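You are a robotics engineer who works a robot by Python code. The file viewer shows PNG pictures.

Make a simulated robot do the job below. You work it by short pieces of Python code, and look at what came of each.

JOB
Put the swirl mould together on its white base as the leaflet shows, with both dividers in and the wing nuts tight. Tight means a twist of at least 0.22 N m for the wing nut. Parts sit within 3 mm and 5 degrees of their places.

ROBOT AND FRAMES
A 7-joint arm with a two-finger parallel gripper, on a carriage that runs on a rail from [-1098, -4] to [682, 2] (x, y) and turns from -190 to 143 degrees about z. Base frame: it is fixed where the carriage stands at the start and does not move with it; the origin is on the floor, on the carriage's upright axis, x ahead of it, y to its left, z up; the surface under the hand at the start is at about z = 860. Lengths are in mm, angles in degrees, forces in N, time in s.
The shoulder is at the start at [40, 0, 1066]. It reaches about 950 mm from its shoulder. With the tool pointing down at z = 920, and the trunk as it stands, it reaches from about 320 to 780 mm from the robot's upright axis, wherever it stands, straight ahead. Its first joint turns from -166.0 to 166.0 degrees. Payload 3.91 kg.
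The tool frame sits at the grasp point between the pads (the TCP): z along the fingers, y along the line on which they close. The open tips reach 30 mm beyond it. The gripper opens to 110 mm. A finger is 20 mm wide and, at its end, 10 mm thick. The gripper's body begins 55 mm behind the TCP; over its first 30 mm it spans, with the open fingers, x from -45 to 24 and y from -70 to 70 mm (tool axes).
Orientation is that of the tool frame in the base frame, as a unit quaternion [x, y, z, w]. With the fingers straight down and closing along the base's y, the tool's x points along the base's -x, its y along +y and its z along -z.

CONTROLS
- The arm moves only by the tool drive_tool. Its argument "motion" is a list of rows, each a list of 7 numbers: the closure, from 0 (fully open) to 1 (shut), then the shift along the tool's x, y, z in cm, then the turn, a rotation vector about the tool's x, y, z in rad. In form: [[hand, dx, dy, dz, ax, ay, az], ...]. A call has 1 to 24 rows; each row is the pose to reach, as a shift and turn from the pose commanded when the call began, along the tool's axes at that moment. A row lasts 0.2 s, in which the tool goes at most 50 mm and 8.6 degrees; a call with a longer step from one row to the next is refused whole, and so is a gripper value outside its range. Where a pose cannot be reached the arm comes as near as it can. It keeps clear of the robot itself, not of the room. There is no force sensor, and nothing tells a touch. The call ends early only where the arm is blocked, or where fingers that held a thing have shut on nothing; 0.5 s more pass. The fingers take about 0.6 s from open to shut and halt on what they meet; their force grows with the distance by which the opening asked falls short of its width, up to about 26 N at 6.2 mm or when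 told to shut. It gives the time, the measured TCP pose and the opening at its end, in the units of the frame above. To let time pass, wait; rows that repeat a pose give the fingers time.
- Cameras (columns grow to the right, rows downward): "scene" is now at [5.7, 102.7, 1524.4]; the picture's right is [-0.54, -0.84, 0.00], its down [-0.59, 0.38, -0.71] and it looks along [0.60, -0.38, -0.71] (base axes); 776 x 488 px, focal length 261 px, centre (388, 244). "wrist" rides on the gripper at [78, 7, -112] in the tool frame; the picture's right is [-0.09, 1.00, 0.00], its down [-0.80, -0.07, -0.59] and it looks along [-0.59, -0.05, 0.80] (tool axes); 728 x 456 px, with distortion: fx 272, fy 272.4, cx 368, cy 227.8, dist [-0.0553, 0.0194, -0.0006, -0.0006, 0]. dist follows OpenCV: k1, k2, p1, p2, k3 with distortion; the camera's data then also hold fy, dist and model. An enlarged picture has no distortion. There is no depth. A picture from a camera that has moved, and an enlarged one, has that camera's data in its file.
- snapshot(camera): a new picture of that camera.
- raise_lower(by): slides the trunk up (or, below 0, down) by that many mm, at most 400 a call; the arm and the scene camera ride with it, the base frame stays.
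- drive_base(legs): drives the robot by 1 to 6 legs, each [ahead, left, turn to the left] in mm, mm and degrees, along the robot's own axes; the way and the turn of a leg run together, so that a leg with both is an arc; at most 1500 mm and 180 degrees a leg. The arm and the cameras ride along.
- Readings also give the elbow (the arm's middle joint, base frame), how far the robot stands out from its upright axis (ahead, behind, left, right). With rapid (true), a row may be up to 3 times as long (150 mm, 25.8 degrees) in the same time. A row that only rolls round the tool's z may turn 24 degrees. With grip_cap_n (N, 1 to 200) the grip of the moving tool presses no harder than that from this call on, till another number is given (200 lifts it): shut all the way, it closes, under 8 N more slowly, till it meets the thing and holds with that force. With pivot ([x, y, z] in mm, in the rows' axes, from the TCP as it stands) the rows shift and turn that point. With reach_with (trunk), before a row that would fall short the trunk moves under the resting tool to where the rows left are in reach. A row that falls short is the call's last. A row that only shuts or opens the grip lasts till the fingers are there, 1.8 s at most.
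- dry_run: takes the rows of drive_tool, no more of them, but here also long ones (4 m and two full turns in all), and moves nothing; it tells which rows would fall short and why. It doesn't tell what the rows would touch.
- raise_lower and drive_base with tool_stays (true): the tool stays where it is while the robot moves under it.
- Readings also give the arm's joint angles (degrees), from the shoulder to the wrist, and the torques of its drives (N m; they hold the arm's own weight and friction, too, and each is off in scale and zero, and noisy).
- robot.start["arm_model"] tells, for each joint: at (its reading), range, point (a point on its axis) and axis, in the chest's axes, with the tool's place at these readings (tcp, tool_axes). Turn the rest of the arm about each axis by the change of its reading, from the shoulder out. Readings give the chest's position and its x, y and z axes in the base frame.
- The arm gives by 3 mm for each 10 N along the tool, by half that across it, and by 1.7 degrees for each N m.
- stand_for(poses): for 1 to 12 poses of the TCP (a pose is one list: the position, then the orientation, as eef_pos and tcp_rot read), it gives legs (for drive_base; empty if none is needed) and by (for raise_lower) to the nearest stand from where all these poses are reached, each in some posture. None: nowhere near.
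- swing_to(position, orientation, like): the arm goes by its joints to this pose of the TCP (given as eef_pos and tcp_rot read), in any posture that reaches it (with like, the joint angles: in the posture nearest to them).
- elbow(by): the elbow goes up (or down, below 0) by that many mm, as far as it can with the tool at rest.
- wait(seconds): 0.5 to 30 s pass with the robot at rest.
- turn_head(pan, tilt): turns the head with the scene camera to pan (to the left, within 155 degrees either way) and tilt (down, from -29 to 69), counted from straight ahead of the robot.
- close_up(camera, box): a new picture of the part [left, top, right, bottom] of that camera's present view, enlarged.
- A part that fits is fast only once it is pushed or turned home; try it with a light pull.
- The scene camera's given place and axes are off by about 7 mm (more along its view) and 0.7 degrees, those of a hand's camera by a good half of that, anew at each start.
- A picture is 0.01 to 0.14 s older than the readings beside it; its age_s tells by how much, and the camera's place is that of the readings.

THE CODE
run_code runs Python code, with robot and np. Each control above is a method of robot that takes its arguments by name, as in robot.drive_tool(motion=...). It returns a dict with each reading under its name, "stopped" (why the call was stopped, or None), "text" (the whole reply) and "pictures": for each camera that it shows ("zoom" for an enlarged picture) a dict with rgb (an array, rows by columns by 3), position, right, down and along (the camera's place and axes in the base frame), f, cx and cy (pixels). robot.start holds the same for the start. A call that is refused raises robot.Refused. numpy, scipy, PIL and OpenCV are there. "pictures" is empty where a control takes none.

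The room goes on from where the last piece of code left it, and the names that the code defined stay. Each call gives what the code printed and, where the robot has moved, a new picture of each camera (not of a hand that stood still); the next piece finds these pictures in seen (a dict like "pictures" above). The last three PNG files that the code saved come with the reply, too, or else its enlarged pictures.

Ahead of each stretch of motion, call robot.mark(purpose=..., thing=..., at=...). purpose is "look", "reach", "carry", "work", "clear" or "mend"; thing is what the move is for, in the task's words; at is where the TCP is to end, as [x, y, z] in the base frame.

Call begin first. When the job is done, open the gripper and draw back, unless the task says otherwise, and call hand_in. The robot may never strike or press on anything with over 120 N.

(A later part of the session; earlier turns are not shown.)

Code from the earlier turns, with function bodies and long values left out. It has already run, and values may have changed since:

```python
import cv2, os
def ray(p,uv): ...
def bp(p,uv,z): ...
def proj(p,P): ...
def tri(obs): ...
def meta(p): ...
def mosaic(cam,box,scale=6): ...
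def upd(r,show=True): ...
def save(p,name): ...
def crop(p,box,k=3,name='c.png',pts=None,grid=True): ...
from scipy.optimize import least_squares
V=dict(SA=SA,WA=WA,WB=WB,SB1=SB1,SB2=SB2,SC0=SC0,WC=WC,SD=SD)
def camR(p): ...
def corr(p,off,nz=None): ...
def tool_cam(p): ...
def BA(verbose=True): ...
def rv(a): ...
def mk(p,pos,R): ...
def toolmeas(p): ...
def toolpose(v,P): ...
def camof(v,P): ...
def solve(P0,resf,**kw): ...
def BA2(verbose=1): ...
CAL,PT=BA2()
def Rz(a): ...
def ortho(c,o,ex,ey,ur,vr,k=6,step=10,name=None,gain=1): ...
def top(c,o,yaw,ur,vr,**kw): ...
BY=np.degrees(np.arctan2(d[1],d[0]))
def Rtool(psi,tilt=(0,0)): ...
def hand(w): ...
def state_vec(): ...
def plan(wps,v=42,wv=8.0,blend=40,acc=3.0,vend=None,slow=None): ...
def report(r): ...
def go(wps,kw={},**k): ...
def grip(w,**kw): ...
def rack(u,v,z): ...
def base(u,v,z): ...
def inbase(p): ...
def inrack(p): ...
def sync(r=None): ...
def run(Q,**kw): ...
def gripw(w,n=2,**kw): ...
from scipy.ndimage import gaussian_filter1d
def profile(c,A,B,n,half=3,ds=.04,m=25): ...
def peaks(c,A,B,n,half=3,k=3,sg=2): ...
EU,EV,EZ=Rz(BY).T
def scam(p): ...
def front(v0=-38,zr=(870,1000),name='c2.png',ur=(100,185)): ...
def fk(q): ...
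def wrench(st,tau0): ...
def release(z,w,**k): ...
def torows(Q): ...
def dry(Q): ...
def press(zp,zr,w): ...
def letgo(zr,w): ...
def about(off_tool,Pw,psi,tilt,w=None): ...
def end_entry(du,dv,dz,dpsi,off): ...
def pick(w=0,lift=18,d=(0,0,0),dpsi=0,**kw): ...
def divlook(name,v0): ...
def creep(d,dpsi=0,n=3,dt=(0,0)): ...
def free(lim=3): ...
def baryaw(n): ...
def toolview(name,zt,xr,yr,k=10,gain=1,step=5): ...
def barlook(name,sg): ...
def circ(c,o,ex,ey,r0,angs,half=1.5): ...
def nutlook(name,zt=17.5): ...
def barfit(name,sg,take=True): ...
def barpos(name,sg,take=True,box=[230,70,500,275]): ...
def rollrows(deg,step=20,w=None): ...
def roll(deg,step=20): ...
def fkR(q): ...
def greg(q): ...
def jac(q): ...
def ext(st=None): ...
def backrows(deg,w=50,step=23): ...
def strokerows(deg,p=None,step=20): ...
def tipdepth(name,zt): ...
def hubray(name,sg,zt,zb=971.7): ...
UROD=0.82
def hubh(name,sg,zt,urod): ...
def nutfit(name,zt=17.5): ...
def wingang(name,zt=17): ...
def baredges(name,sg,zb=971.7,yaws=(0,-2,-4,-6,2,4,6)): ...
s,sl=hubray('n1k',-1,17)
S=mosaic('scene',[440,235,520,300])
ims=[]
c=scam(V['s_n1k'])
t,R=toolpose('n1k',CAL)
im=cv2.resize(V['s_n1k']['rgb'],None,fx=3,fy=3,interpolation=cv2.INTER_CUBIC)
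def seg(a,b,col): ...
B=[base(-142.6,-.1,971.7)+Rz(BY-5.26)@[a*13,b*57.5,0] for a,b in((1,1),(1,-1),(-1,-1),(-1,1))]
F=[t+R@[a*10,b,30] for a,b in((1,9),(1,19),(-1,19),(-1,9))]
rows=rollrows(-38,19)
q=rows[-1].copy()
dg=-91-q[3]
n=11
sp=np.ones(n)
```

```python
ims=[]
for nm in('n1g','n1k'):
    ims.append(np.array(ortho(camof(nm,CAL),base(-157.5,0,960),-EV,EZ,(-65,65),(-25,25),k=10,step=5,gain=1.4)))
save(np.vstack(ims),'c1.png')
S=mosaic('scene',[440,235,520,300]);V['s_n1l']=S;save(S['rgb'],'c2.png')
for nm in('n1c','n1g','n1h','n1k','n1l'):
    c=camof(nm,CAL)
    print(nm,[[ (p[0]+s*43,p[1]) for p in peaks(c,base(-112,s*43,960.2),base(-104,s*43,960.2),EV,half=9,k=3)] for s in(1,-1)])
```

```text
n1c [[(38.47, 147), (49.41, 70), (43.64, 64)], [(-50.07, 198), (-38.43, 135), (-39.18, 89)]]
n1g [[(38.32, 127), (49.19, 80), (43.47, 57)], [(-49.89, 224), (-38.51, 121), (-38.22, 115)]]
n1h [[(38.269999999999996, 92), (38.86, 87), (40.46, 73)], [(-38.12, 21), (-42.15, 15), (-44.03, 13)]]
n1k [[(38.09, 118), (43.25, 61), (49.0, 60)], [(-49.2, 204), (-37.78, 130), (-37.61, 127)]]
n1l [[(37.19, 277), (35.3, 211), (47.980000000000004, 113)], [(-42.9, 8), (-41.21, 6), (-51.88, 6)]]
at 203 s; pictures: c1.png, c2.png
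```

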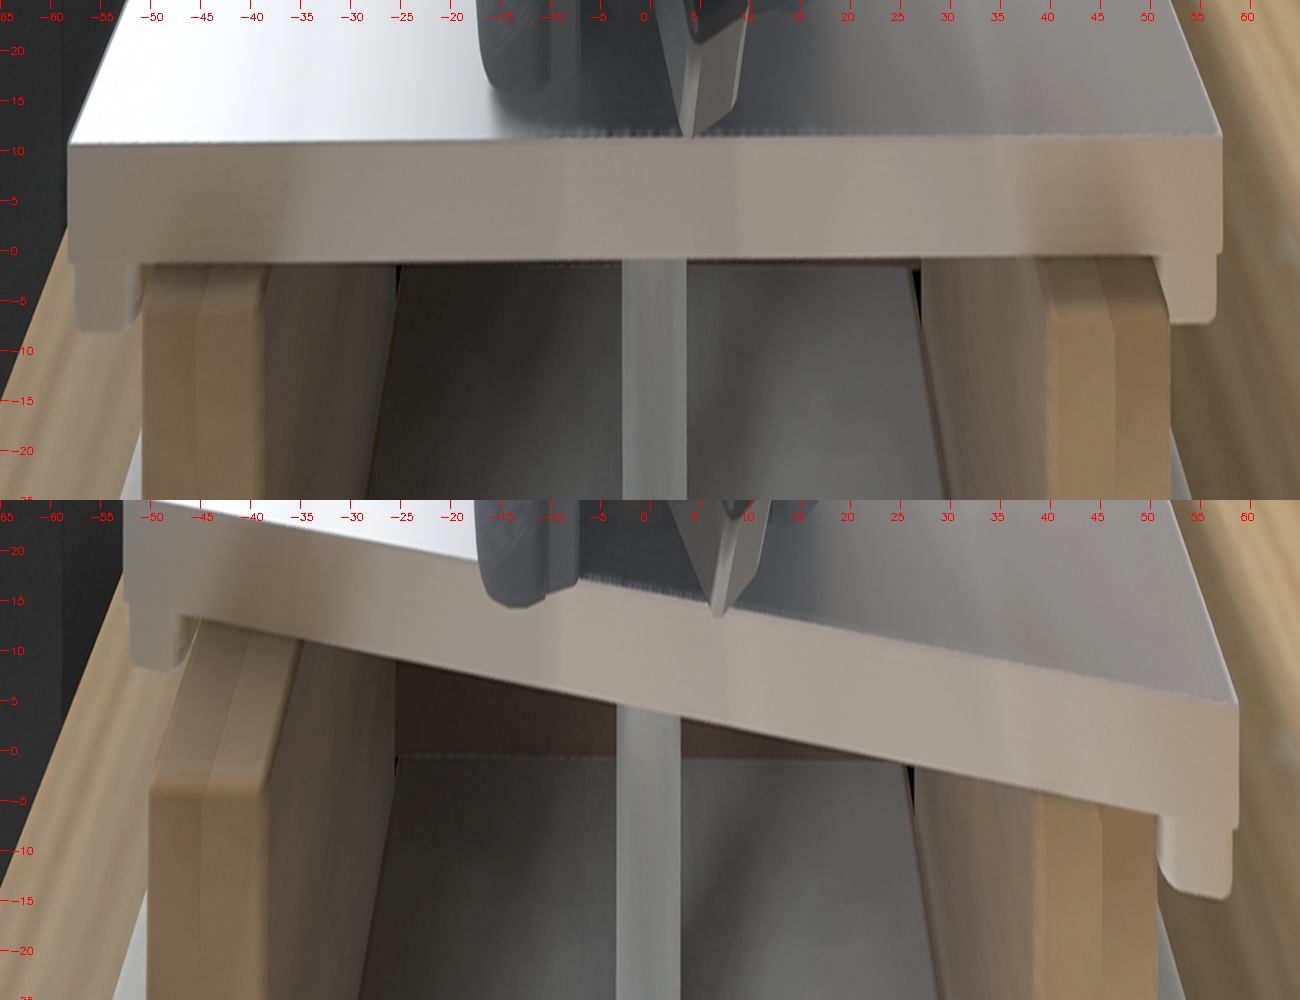

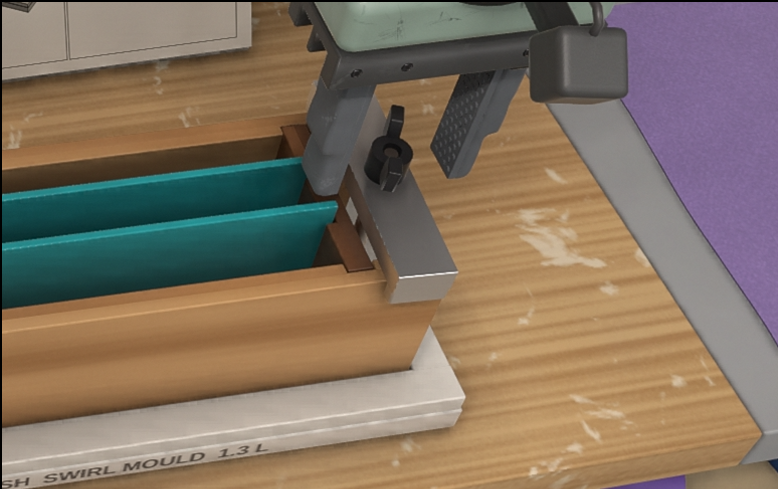

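```python
def S7(p,psi,w): return np.r_[p,psi,0,0,w]
xy=[270.7,-349.3]
rows=[S7(xy+[1004.5],-90.5,33),S7(xy+[1004],-90.3,33),S7(xy+[1001],-90.3,33),S7(xy+[998],-90.3,33),S7(xy+[997],-90.3,33),S7(xy+[997],-90.3,0),S7(xy+[997],-90.3,0)]
if dry(rows):
    run(rows);print(ext())
    V['n1m']=mosaic('wrist',[230,70,500,275]);print(baredges('n1m',-1),inbase(toolpose('n1m',CAL)[0]))
    save(toolview('n1m',26,(-45,45),(-45,45),k=9,gain=1.5),'c2.png')
```

```text
7 rows; every row is in reach
t 204.5 pos [271.2, -348.0, 996.8] rot [0.709, 0.706, 0.001, 0.002] grip 25.4 q [109.4, 42.2, -48.8, 89.5, 34.1, 64.3, -75.9] tau [-0.86, -20.34, -4.82, -6.08, -0.03, 0.14, -0.1] stopped None
  cmd [ 270.7 -349.3  997. ] -90.3 [0. 0.] meas-cmd [ 0.5  1.3 -0.2] [-0.08 -0.24  0.06] chest [670.7, 1.4, 1065.9] elbow [592.6, -244.2, 1331.5]
(array([-0.16,  0.15,  1.07, -0.13,  0.05,  0.03]), np.float64(0.03142671066777117))
(array([-144.11,   -0.43,    0.58,   13.44,   57.7 ]), 8, np.float64(0.12320973193560114)) [-144.15    0.82  996.89]
at 205 s; pictures: scene, wrist, c2.png
```

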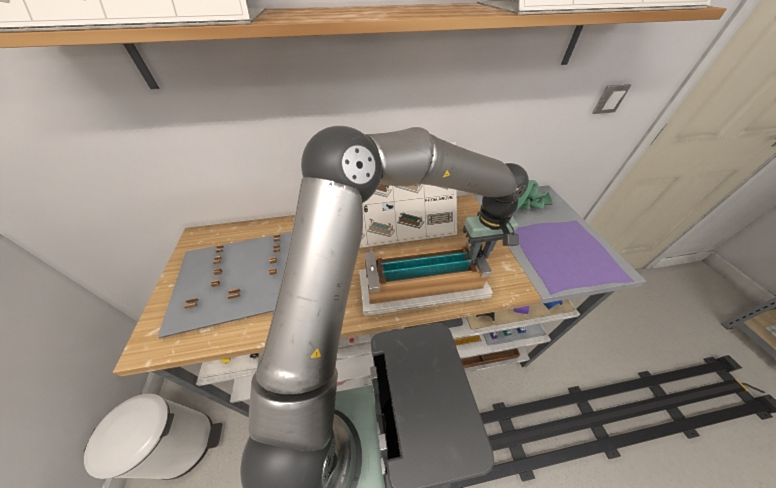

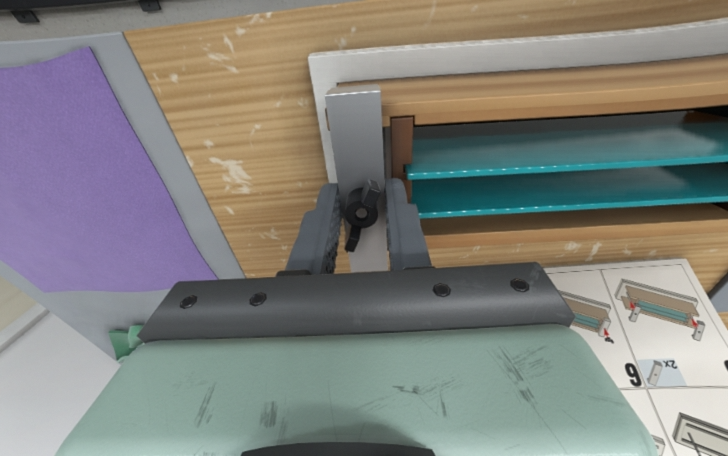

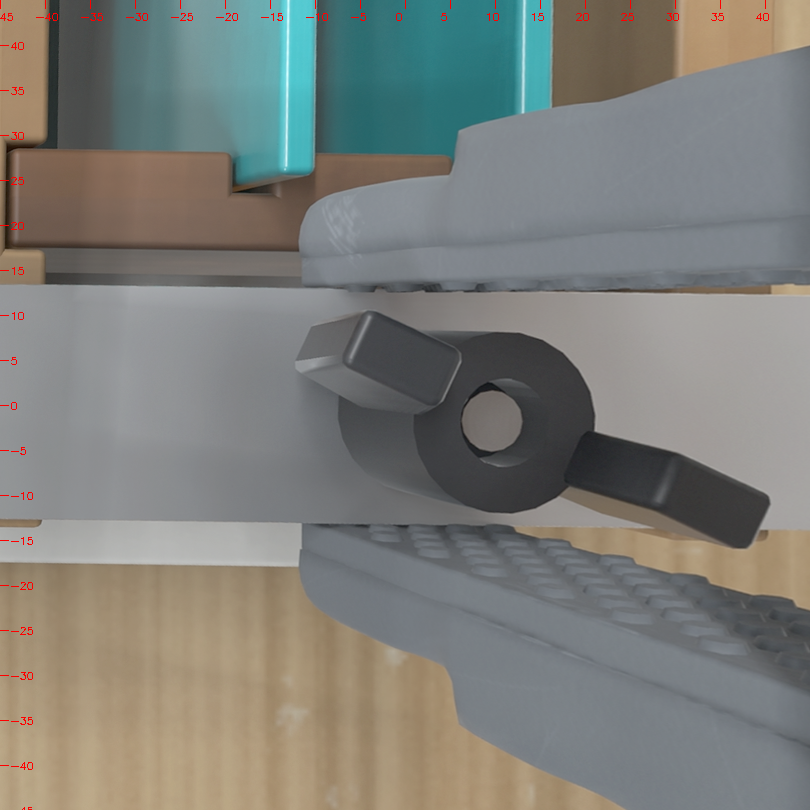

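```python
robot.mark(purpose='work',thing='first wing nut',at=[270.5,-349.3,1007.5])
xy2=[270.5,-349.3]
rows=[S7(xy+[997],-90.3,31),S7(xy+[999],-90.3,31),S7(xy+[1004],-90.3,31),S7(xy2+[1007.5],-90.3,31),S7(xy2+[1007.5],-90.3,31),S7(xy2+[1007.5],-90.3,0)]
rows+=[S7(xy2+[1007.5],-90.3-a,0) for a in(10,27,44,55)]
def watch(name,sg,zt=21):
    V[name]=mosaic('wrist',[230,70,500,275]);print('bar',baredges(name,sg),'twist',ext())
    save(toolview(name,zt,(-35,35),(-30,30),k=10,gain=1.8),'c2.png')
    save(ortho(camof(name,CAL),base(sg*144.2,0,971.7),EU,EV,(-40,40),(-70,70),k=5,step=10,gain=1.3),'c3.png')
if dry(rows):
    run(rows);watch('n1n',-1)
```

```text
10 rows; every row is in reach
t 207.5 pos [269.9, -349.3, 1006.7] rot [0.955, 0.296, -0.002, 0.001] grip 15.8 q [103.3, 47.5, -61.2, 88.7, 43.4, 70.0, -26.5] tau [-1.75, -19.78, -5.66, -5.27, 0.11, 0.68, -0.08] stopped None
  cmd [ 270.5 -349.3 1007.5] -145.3 [0. 0.] meas-cmd [-0.6  0.  -0.8] [-0.18  0.18 -0.26] chest [670.6, 1.5, 1065.8] elbow [609.3, -275.2, 1309.5]
bar (array([-144.48,   -0.44,   -0.19,   12.83,   57.18]), 11, np.float64(0.030745620976809107)) twist (array([-1.66,  0.9 ,  1.52, -0.22,  0.24,  0.06]), np.float64(0.05146895731747313))
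at 207 s; pictures: scene, wrist, c2.png, c3.png
```

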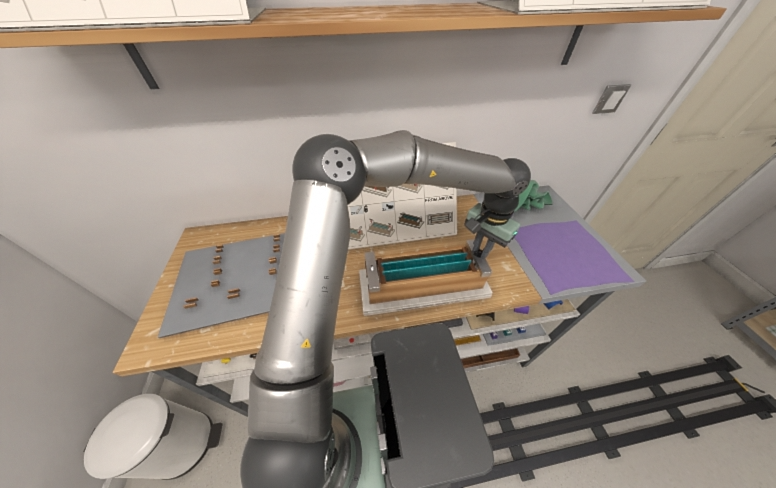

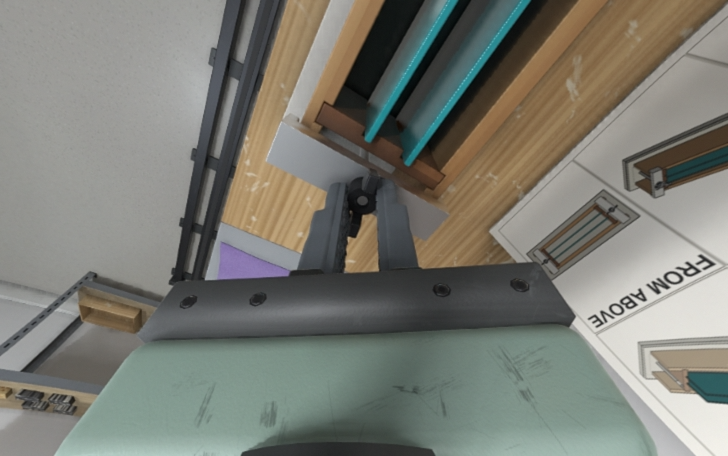

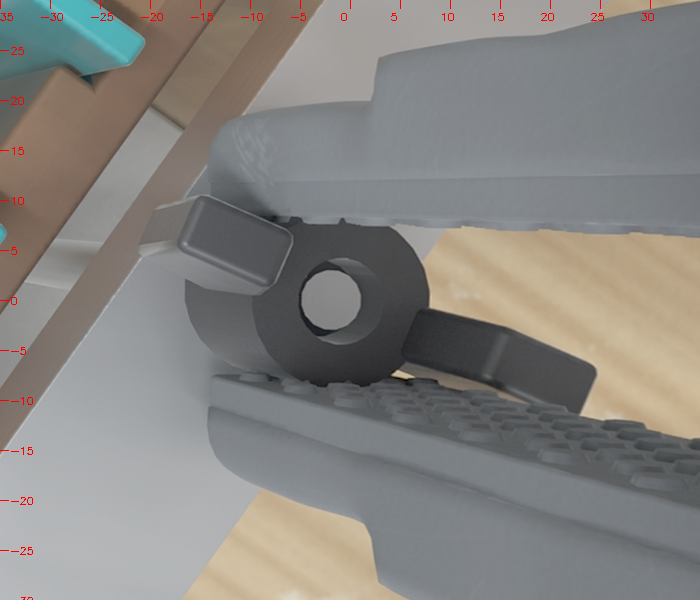

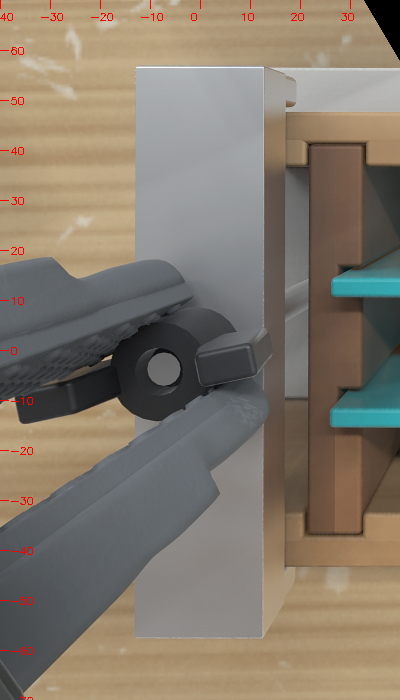

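```python
roll(40,16);watch('n1o',-1)
```

```text
t 208.6 pos [268.8, -347.2, 1008.8] rot [0.999, -0.046, -0.003, 0.001] grip 15.9 q [100.2, 52.1, -68.7, 89.1, 49.9, 73.4, 9.2] tau [-2.76, -20.41, -5.85, -4.51, 0.38, 1.3, 0.07] stopped None
  cmd [ 270.5 -349.3 1007.5] -185.3 [0. 0.] meas-cmd [-1.7  2.1  1.3] [-0.1   0.35  0.03] chest [670.3, 1.4, 1066.3] elbow [622.2, -297.0, 1290.2]
bar (array([-145.62,    0.84,   -0.07,   12.94,   57.68]), 12, np.float64(0.11165077928224143)) twist (array([-4.61,  1.38,  0.79, -0.09,  0.26,  0.21]), np.float64(0.20137981823574844))
at 209 s; pictures: scene, wrist, c2.png, c3.png
```

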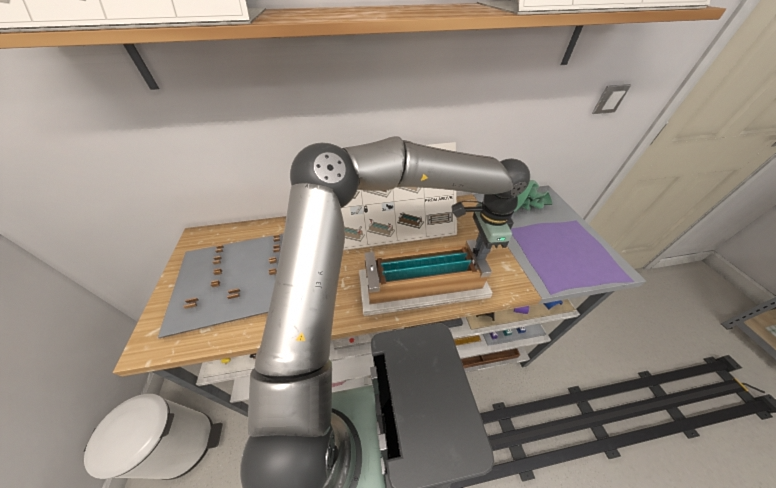

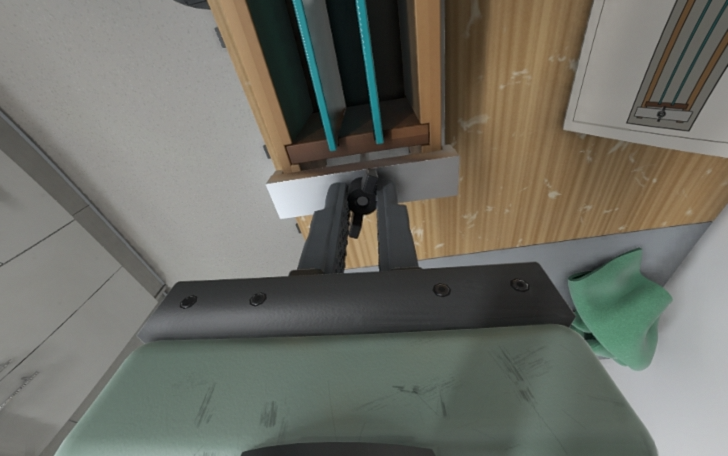

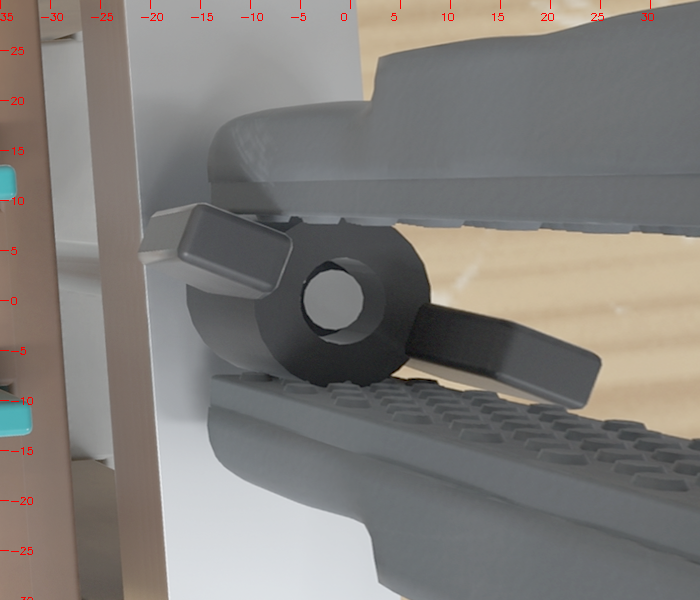

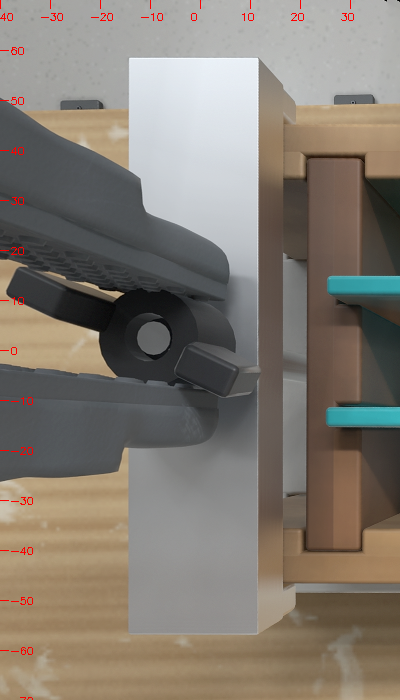

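```python
roll(12,6);watch('n1p',-1)
```

```text
t 209.4 pos [268.9, -347.1, 1008.8] rot [0.989, -0.145, -0.001, 0.0] grip 15.9 q [99.8, 53.2, -70.2, 89.0, 51.3, 74.7, 19.9] tau [-2.35, -20.89, -7.1, -4.79, 0.35, 0.7, 0.2] stopped None
  cmd [ 270.5 -349.3 1007.5] -197.3 [0. 0.] meas-cmd [-1.6  2.2  1.3] [0.02 0.11 0.62] chest [670.4, 1.4, 1066.3] elbow [620.3, -299.8, 1284.6]
bar (array([-145.36,    0.98,   -0.07,   12.94,   57.64]), 12, np.float64(0.11831140986649658)) twist (array([-3.14,  1.51, -0.12, -0.14, -0.01,  0.34]), np.float64(0.3314218452832157))
at 209 s; pictures: scene, wrist, c2.png, c3.png
```

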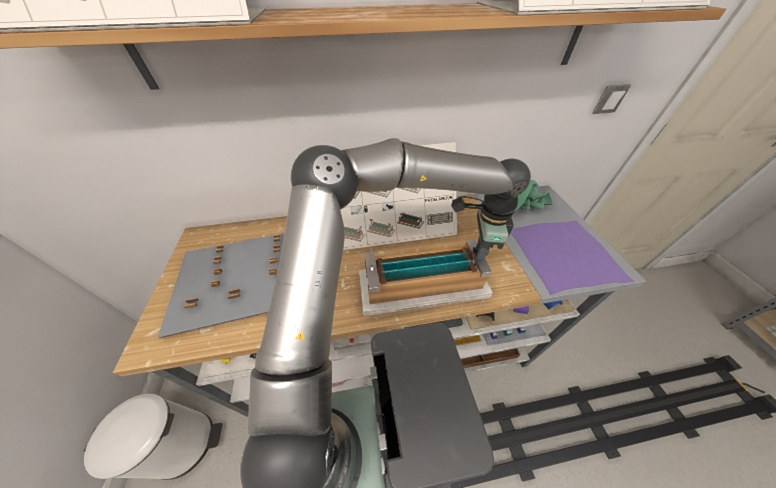

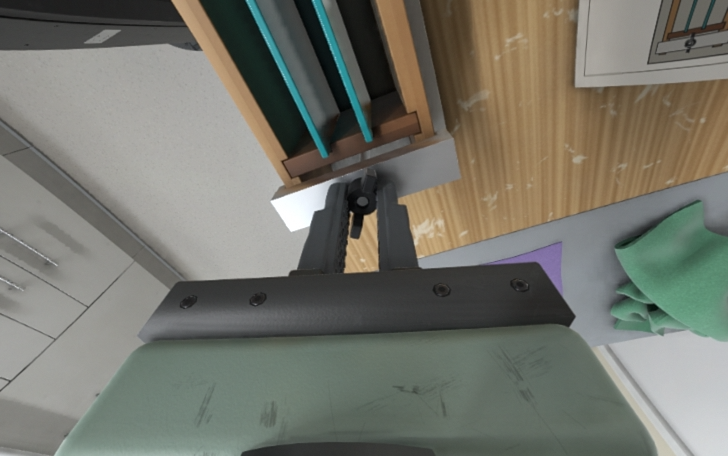

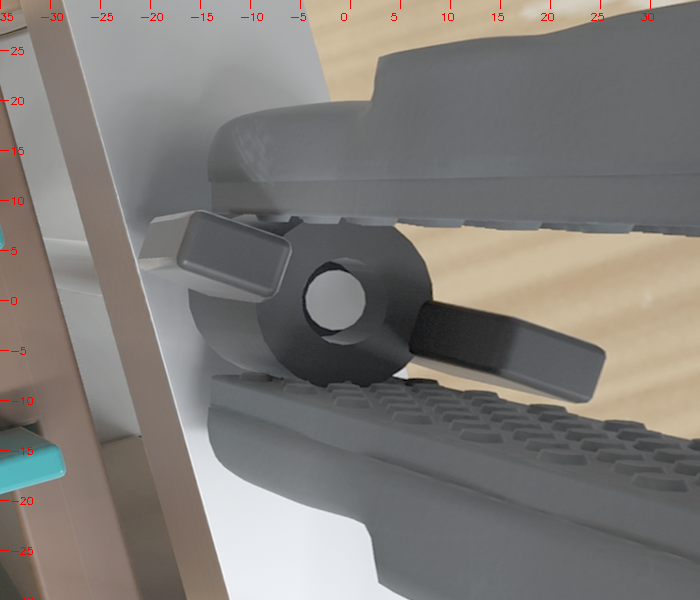

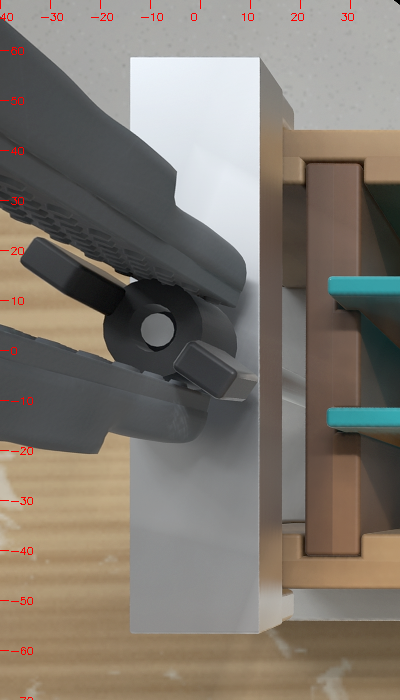

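```python
roll(5,5);watch('n1q',-1)
print(PT['nA'])
```

```text
t 209.9 pos [269.3, -347.2, 1008.8] rot [0.982, -0.191, 0.001, 0.0] grip 16.3 q [99.7, 53.8, -70.9, 88.8, 51.8, 75.4, 24.9] tau [-2.22, -20.57, -6.61, -5.57, 0.68, 0.41, 0.05] stopped None
  cmd [ 270.5 -349.3 1007.5] -202.3 [0. 0.] meas-cmd [-1.2  2.1  1.3] [-0.02 -0.11  0.29] chest [671.4, 2.0, 1065.9] elbow [624.9, -300.6, 1281.3]
bar (array([-145.31,    1.24,   -0.27,   12.95,   57.69]), 12, np.float64(0.08996545475823581)) twist (array([-0.41,  3.49,  0.97, -0.16,  0.27,  0.19]), np.float64(0.1815130691739094))
[ 779.14 -486.53  879.22]
at 210 s; pictures: scene, wrist, c2.png, c3.png
```

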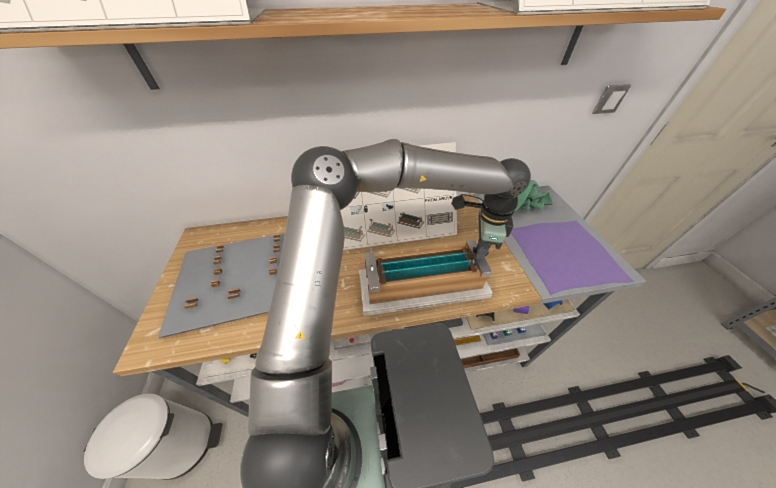

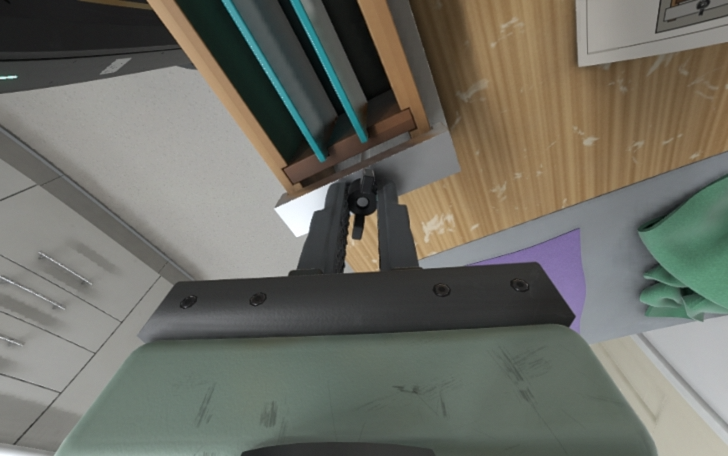

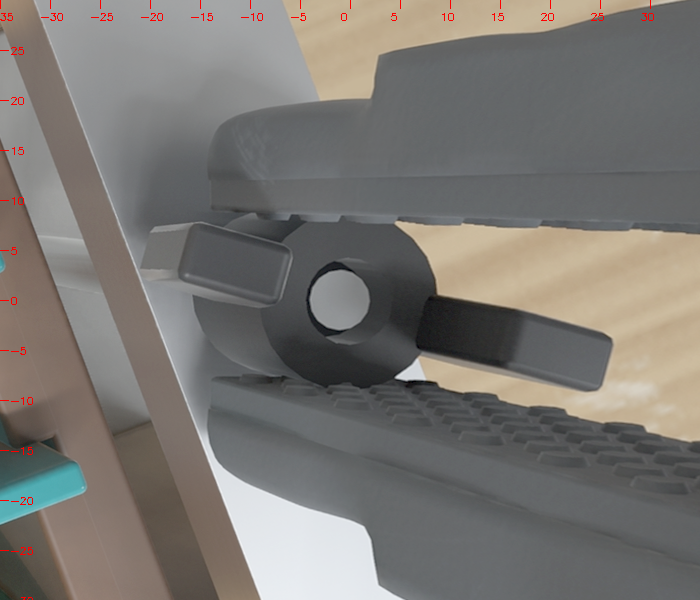

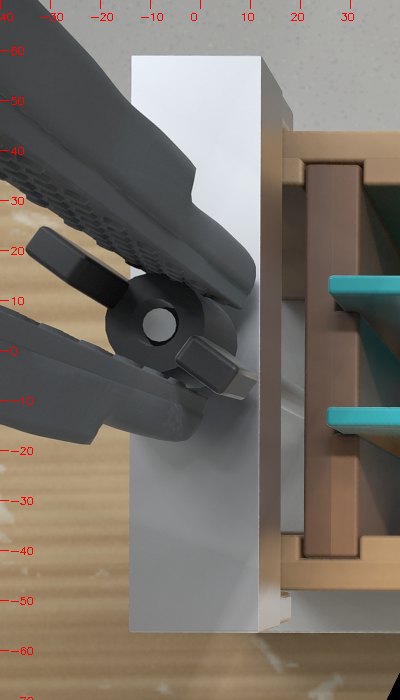

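```python
def wingang(name,zt=21,hw=8):
    """angle of the wings in the tool frame (+ = ahead in the tightening sense) and in the base frame"""
    t,R=toolpose(name,CAL);c=camof(name,CAL);h=nutfit(name,zt);o=t+R@[h[0],h[1],zt-hw]
    g=cv2.GaussianBlur(c['rgb'].astype(np.float32).mean(2),(0,0),1.0)
    def smp(P):
        uv=proj(c,P).astype(np.float32);return np.log(20+cv2.remap(g,uv[None,:,0].copy(),uv[None,:,1].copy(),cv2.INTER_LINEAR)[0])
    rr=np.r_[np.linspace(12,19,15),-np.linspace(12,19,15)];ths=np.arange(-45,45,.25);sc=[]
    for th in np.radians(ths):
        e=R[:,0]*np.cos(th)+R[:,1]*np.sin(th);n=-R[:,0]*np.sin(th)+R[:,1]*np.cos(th)
        sc.append(sum(np.minimum(np.abs(smp(o+rr[:,None]*e+s*3.2*n)-smp(o+rr[:,None]*e+s*2.7*n)),.25).mean() for s in(-1,1)))
    th=ths[np.argmax(gaussian_filter1d(np.array(sc),2))];ps=np.degrees(np.arctan2(-R[1,0],-R[0,0]));st=V[name]['state']
    print(name,'wings lead',th,'abs',round((ps-th)%180,1),'tau7',st['joint torques'][6],'grip',st['grip_width']);return th,(ps-th)%180
for nm in('n1n','n1o','n1p','n1q'): wingang(nm)
roll(40,10);watch('n1r',-1);wingang('n1r')
```

```text
hole (tool x,y,r,res) [ 0.91 -0.08  4.3   0.02] hub [ 0.01 -0.02  8.89  0.04]
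n1n wings lead 24.0 abs 10.4 tau7 -0.08 grip 15.8
hole (tool x,y,r,res) [ 0.72 -0.06  4.29  0.03] hub [0.06 0.02 8.88 0.04]
n1o wings lead 21.0 abs 153.7 tau7 0.07 grip 15.9
hole (tool x,y,r,res) [ 0.54 -0.11  4.29  0.04] hub [0.03 0.01 8.89 0.05]
n1p wings lead 18.75 abs 144.6 tau7 0.2 grip 15.9
hole (tool x,y,r,res) [ 0.14 -0.09  4.28  0.03] hub [0.04 0.03 8.91 0.04]
n1q wings lead 15.25 abs 142.7 tau7 0.05 grip 16.3
t 211.3 pos [271.0, -350.1, 1007.6] rot [0.859, -0.513, 0.0, -0.002] grip 16.0 q [97.9, 58.6, -77.1, 88.8, 57.7, 79.7, 61.6] tau [-0.32, -19.76, -7.77, -4.0, 0.26, 0.16, 0.16] stopped None
  cmd [ 270.5 -349.3 1007.5] -242.3 [0. 0.] meas-cmd [ 0.5 -0.8  0.1] [ 0.2  -0.12  0.61] chest [671.5, 1.9, 1065.9] elbow [627.0, -318.4, 1256.1]
bar (array([-144.19,   -0.79,    0.05,   12.89,   57.7 ]), 8, np.float64(0.020055535556920745)) twist (array([ 1.9 ,  1.54,  3.  , -0.19,  0.45,  0.3 ]), np.float64(0.29149078909325343))
hole (tool x,y,r,res) [-1.74 -0.12  4.25  0.04] hub [0.01 0.03 8.9  0.14]
n1r wings lead -26.25 abs 144.6 tau7 0.16 grip 16.0
at 211 s; pictures: scene, wrist, c2.png, c3.png
```

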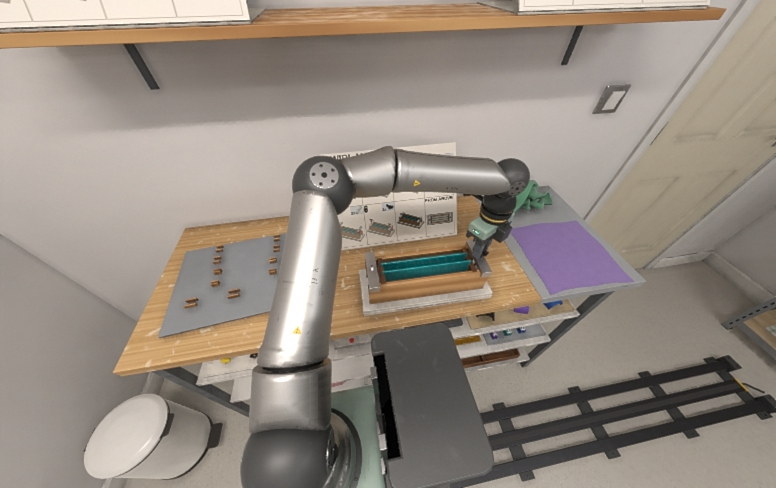

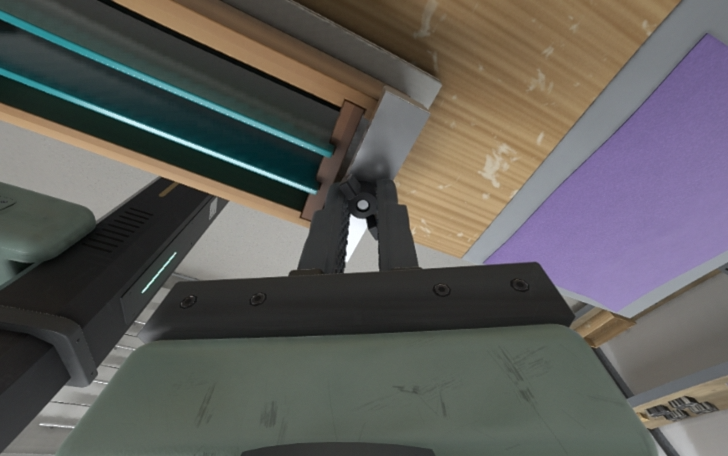

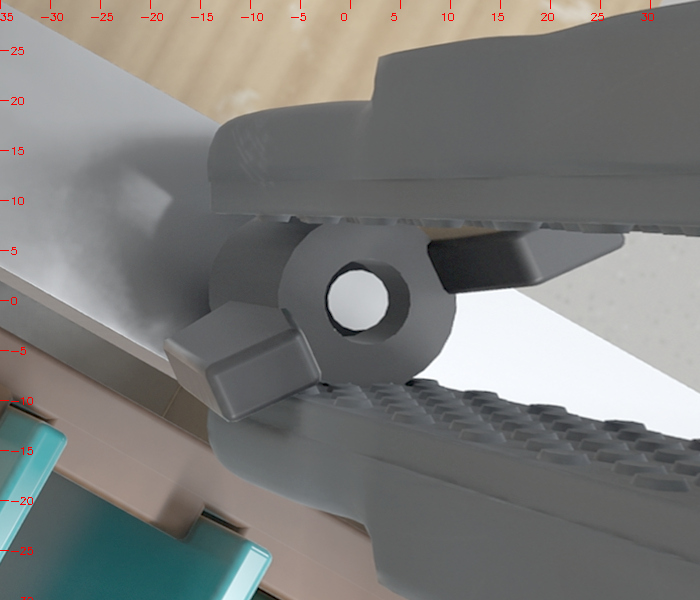

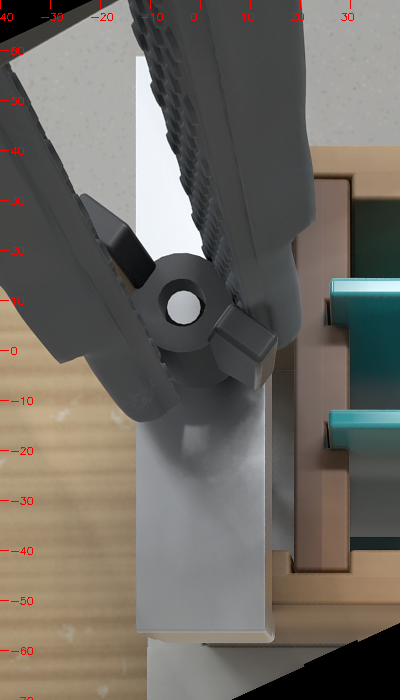

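```python
roll(8,4);watch('n1s',-1);wingang('n1s')
```

```text
t 212.2 pos [270.9, -350.0, 1007.5] rot [0.821, -0.571, 0.0, -0.001] grip 16.0 q [97.7, 59.3, -78.0, 88.9, 58.5, 80.3, 69.0] tau [-1.05, -20.59, -8.58, -3.87, 0.3, 0.04, 0.27] stopped None
  cmd [ 270.5 -349.3 1007.5] -250.3 [0. 0.] meas-cmd [ 0.4 -0.7  0. ] [ 0.09 -0.07  0.66] chest [671.5, 1.8, 1065.9] elbow [628.5, -319.9, 1253.7]
bar (array([-143.77,    0.8 ,   -0.61,   13.25,   57.38]), 9, np.float64(0.038861756527323266)) twist (array([ 0.06,  1.35,  1.39, -0.13, -0.01,  0.41]), np.float64(0.40148106033323205))
hole (tool x,y,r,res) [-1.66 -0.09  4.25  0.03] hub [0.05 0.02 8.91 0.1 ]
n1s wings lead -27.0 abs 137.4 tau7 0.27 grip 16.0
at 212 s; pictures: scene, wrist, c2.png, c3.png
```

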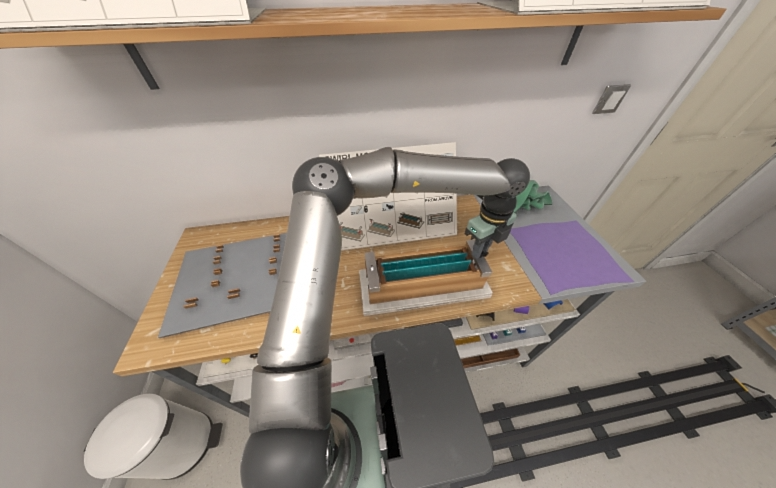

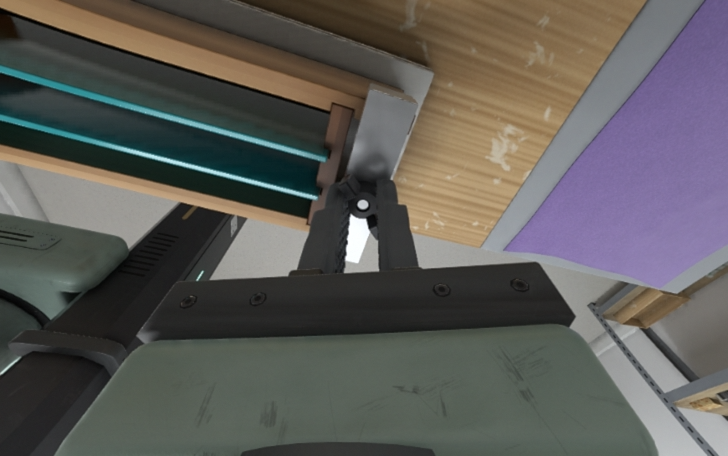

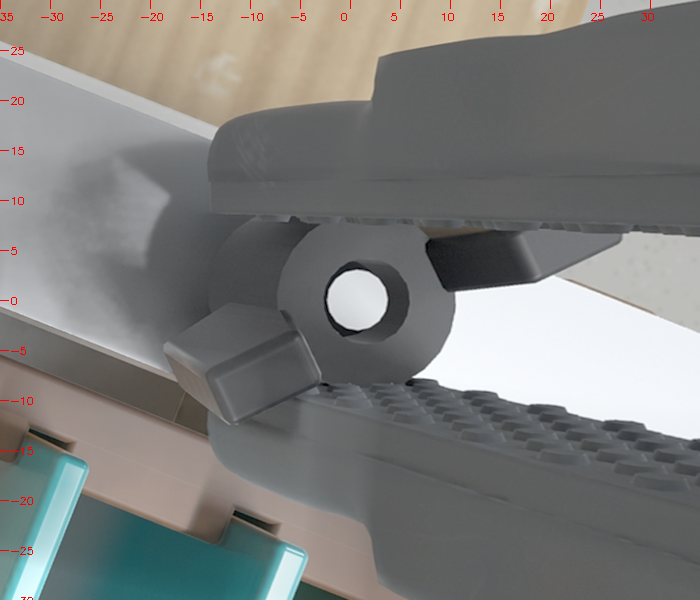

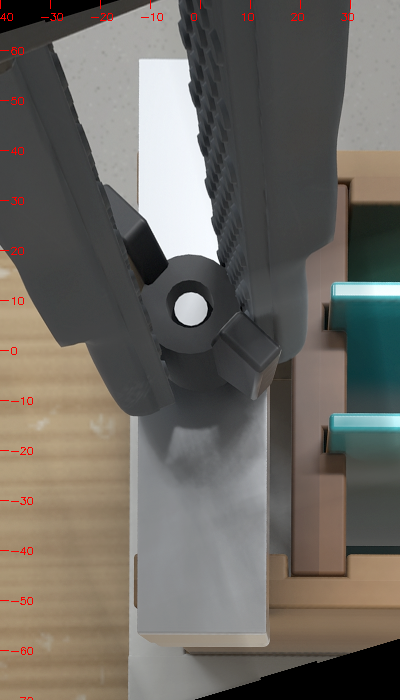

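```python
n=0;ims=[]
for k,v in V.items():
    try:
        c=camof(k,CAL);d=(PT['nA']-c['position'])@c['along'];uv=proj(c,PT['nA'])[0]
        if d>0 and 30<uv[0]<c['rgb'].shape[1]-30 and 30<uv[1]<c['rgb'].shape[0]-30:
            print(k,v['cam'],c['position']);
            ims.append(np.array(ortho(c,np.r_[PT['nA'][:2],879],np.array([1.,0,0]),np.array([0,1.,0]),(-80,80),(-70,70),k=3,step=20,gain=1.3)))
    except Exception as e: pass
print(len(ims))
ims=ims[:6]
while len(ims)%3: ims.append(ims[0]*0)
save(np.vstack([np.hstack(ims[i:i+3]) for i in range(0,len(ims),3)]),'c1.png')
```

```text
SA scene [  18.09   92.52 1515.12]
WB wrist [ 458.17 -399.72 1326.6 ]
SB1 scene [ 409.48   93.77 1515.02]
SC0 scene [ 688.11   94.28 1515.1 ]
WC wrist [ 738.03 -398.98 1326.23]
SD scene [ 584.51   54.17 1509.62]
S1 scene [ 584.32   54.28 1509.55]
S3 scene [ 584.42   53.98 1509.55]
8
at 212 s; pictures: c1.png
```

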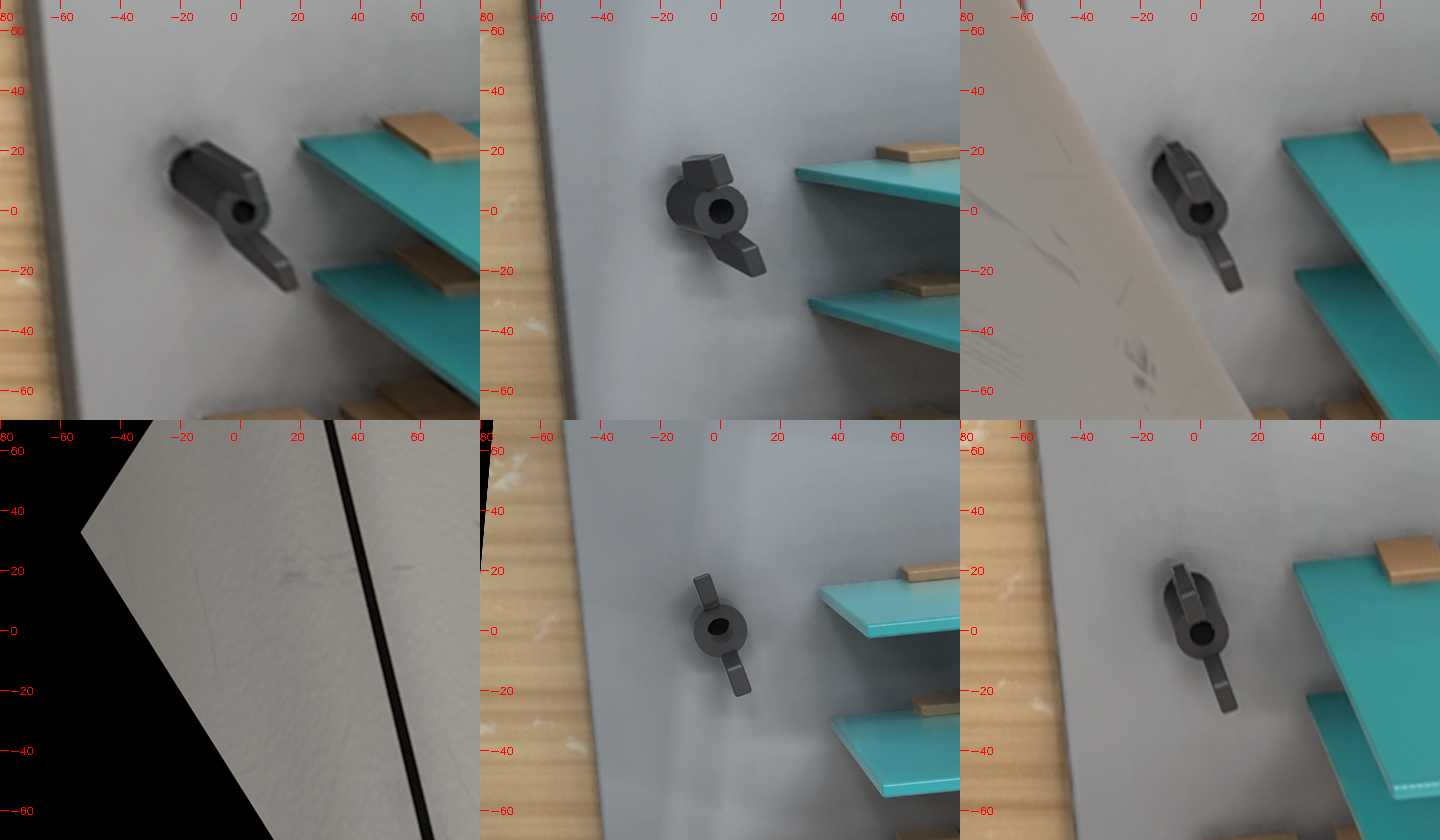

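```python
nA=PT['nA'];ZN=898.8
robot.mark(purpose='clear',thing='first wing nut',at=[270.5,-349.3,1055])
grip(38)
V['n1t']=mosaic('wrist',[230,70,500,275]);wingang('n1t');print(baredges('n1t',-1))
robot.mark(purpose='reach',thing='second wing nut',at=[float(nA[0]),float(nA[1]),ZN])
Q=plan([dict(p=[270.5,-349.3,1065],b=30),dict(p=[nA[0],nA[1],1050],psi=-95.2,b=80),dict(p=[nA[0],nA[1],ZN])])
print(np.round(Q,1))
if dry(Q):
    run(Q);V['n2a']=mosaic('wrist',[300,140,421,260]);wingang('n2a',19.5)
    save(toolview('n2a',19.5,(-35,35),(-30,30),k=10,gain=1.8),'c2.png');print(ext())
    S=mosaic('scene',[350,215,500,320]);V['s_n2a']=S;save(S['rgb'],'c1.png')
```

```text
t 212.8 pos [270.9, -350.1, 1007.5] rot [0.818, -0.575, 0.001, 0.001] grip 38.0 q [97.7, 59.3, -78.1, 88.9, 58.6, 80.3, 69.6] tau [-1.26, -20.7, -8.46, -4.55, 0.1, 0.11, -0.13] stopped None
  cmd [ 270.5 -349.3 1007.5] -250.3 [0. 0.] meas-cmd [ 0.4 -0.8  0. ] [-0.16 -0.03  0.09] chest [671.5, 1.8, 1065.9] elbow [628.5, -319.9, 1253.7]
hole (tool x,y,r,res) [-1.7  -0.08  4.26  0.02] hub [0.04 0.04 8.93 0.02]
n1t wings lead -27.5 abs 137.3 tau7 -0.13 grip 38.0
(array([-144.29,   -0.1 ,   -0.13,   12.9 ,   57.33]), 12, np.float64(0.011788364848639432))
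[[ 270.5 -349.3 1015.2 -250.3    0.     0.    38. ]
 [ 270.5 -349.3 1036.6 -250.3    0.     0.    38. ]
 [ 285.2 -353.3 1062.2 -245.8    0.     0.    38. ]
 [ 311.2 -360.3 1063.8 -237.9    0.     0.    38. ]
 [ 337.2 -367.3 1063.  -230.     0.     0.    38. ]
 [ 363.2 -374.3 1062.3 -222.     0.     0.    38. ]
 [ 389.2 -381.3 1061.5 -214.1    0.     0.    38. ]
 [ 415.2 -388.3 1060.7 -206.2    0.     0.    38. ]
 [ 441.2 -395.4 1060.  -198.2    0.     0.    38. ]
 [ 467.2 -402.4 1059.2 -190.3    0.     0.    38. ]
 [ 493.2 -409.4 1058.4 -182.4    0.     0.    38. ]
 [ 519.2 -416.4 1057.7 -174.5    0.     0.    38. ]
 [ 545.2 -423.4 1056.9 -166.5    0.     0.    38. ]
 [ 571.2 -430.4 1056.1 -158.6    0.     0.    38. ]
 [ 597.2 -437.4 1055.4 -150.7    0.     0.    38. ]
 [ 623.2 -444.5 1054.6 -142.8    0.     0.    38. ]
 [ 649.2 -451.5 1053.8 -134.8    0.     0.    38. ]
 [ 675.2 -458.5 1053.1 -126.9    0.     0.    38. ]
 [ 701.2 -465.5 1052.3 -119.     0.     0.    38. ]
 [ 727.2 -472.5 1049.1 -111.     0.     0.    38. ]
 [ 753.2 -479.5 1037.4 -103.1    0.     0.    38. ]
 [ 774.9 -485.4 1005.7  -96.5    0.     0.    38. ]
 [ 779.1 -486.5  964.5  -95.2    0.     0.    38. ]
 [ 779.1 -486.5  928.9  -95.2    0.     0.    38. ]
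 [ 779.1 -486.5  907.   -95.2    0.     0.    38. ]
 [ 779.1 -486.5  898.8  -95.2    0.     0.    38. ]]
26 rows; every row is in reach
t 216.0 pos [545.6, -423.8, 1057.1] rot [0.993, 0.117, 0.001, 0.0] grip 38.0 q [53.4, 39.3, -80.5, 107.8, 41.6, 70.5, 18.8] tau [-0.18, -13.97, -5.82, -6.12, 0.1, 0.14, -0.08] stopped None
  cmd [ 545.2  -423.41 1056.9 ] -166.53 [0. 0.] meas-cmd [ 0.4  -0.39  0.2 ] [ 0.01 -0.11 -0.03] chest [671.6, 1.8, 1065.7] elbow [826.5, -217.3, 1353.3]
t 219.0 pos [781.1, -487.6, 900.4] rot [0.739, 0.674, -0.002, 0.001] grip 38.0 q [43.6, 45.2, -51.3, 108.4, 46.3, 49.8, -23.7] tau [-1.05, -19.77, -5.66, -4.89, 0.12, -0.05, -0.12] stopped None
  cmd [ 779.14 -486.53  898.8 ] -95.2 [0. 0.] meas-cmd [ 1.96 -1.07  1.6 ] [-0.24  0.09 -0.07] chest [670.5, 1.9, 1066.5] elbow [897.1, -219.0, 1313.4]
hole (tool x,y,r,res) [ 0.22 -1.72  4.28  0.01] hub [0.03 0.01 8.92 0.03]
n2a wings lead -26.75 abs 111.5 tau7 -0.12 grip 38.0
(array([-0.28, -0.5 , -0.2 ,  0.22, -0.02,  0.02]), np.float64(0.011481207779975938))
at 219 s; pictures: scene, wrist, c2.png, c1.png
```

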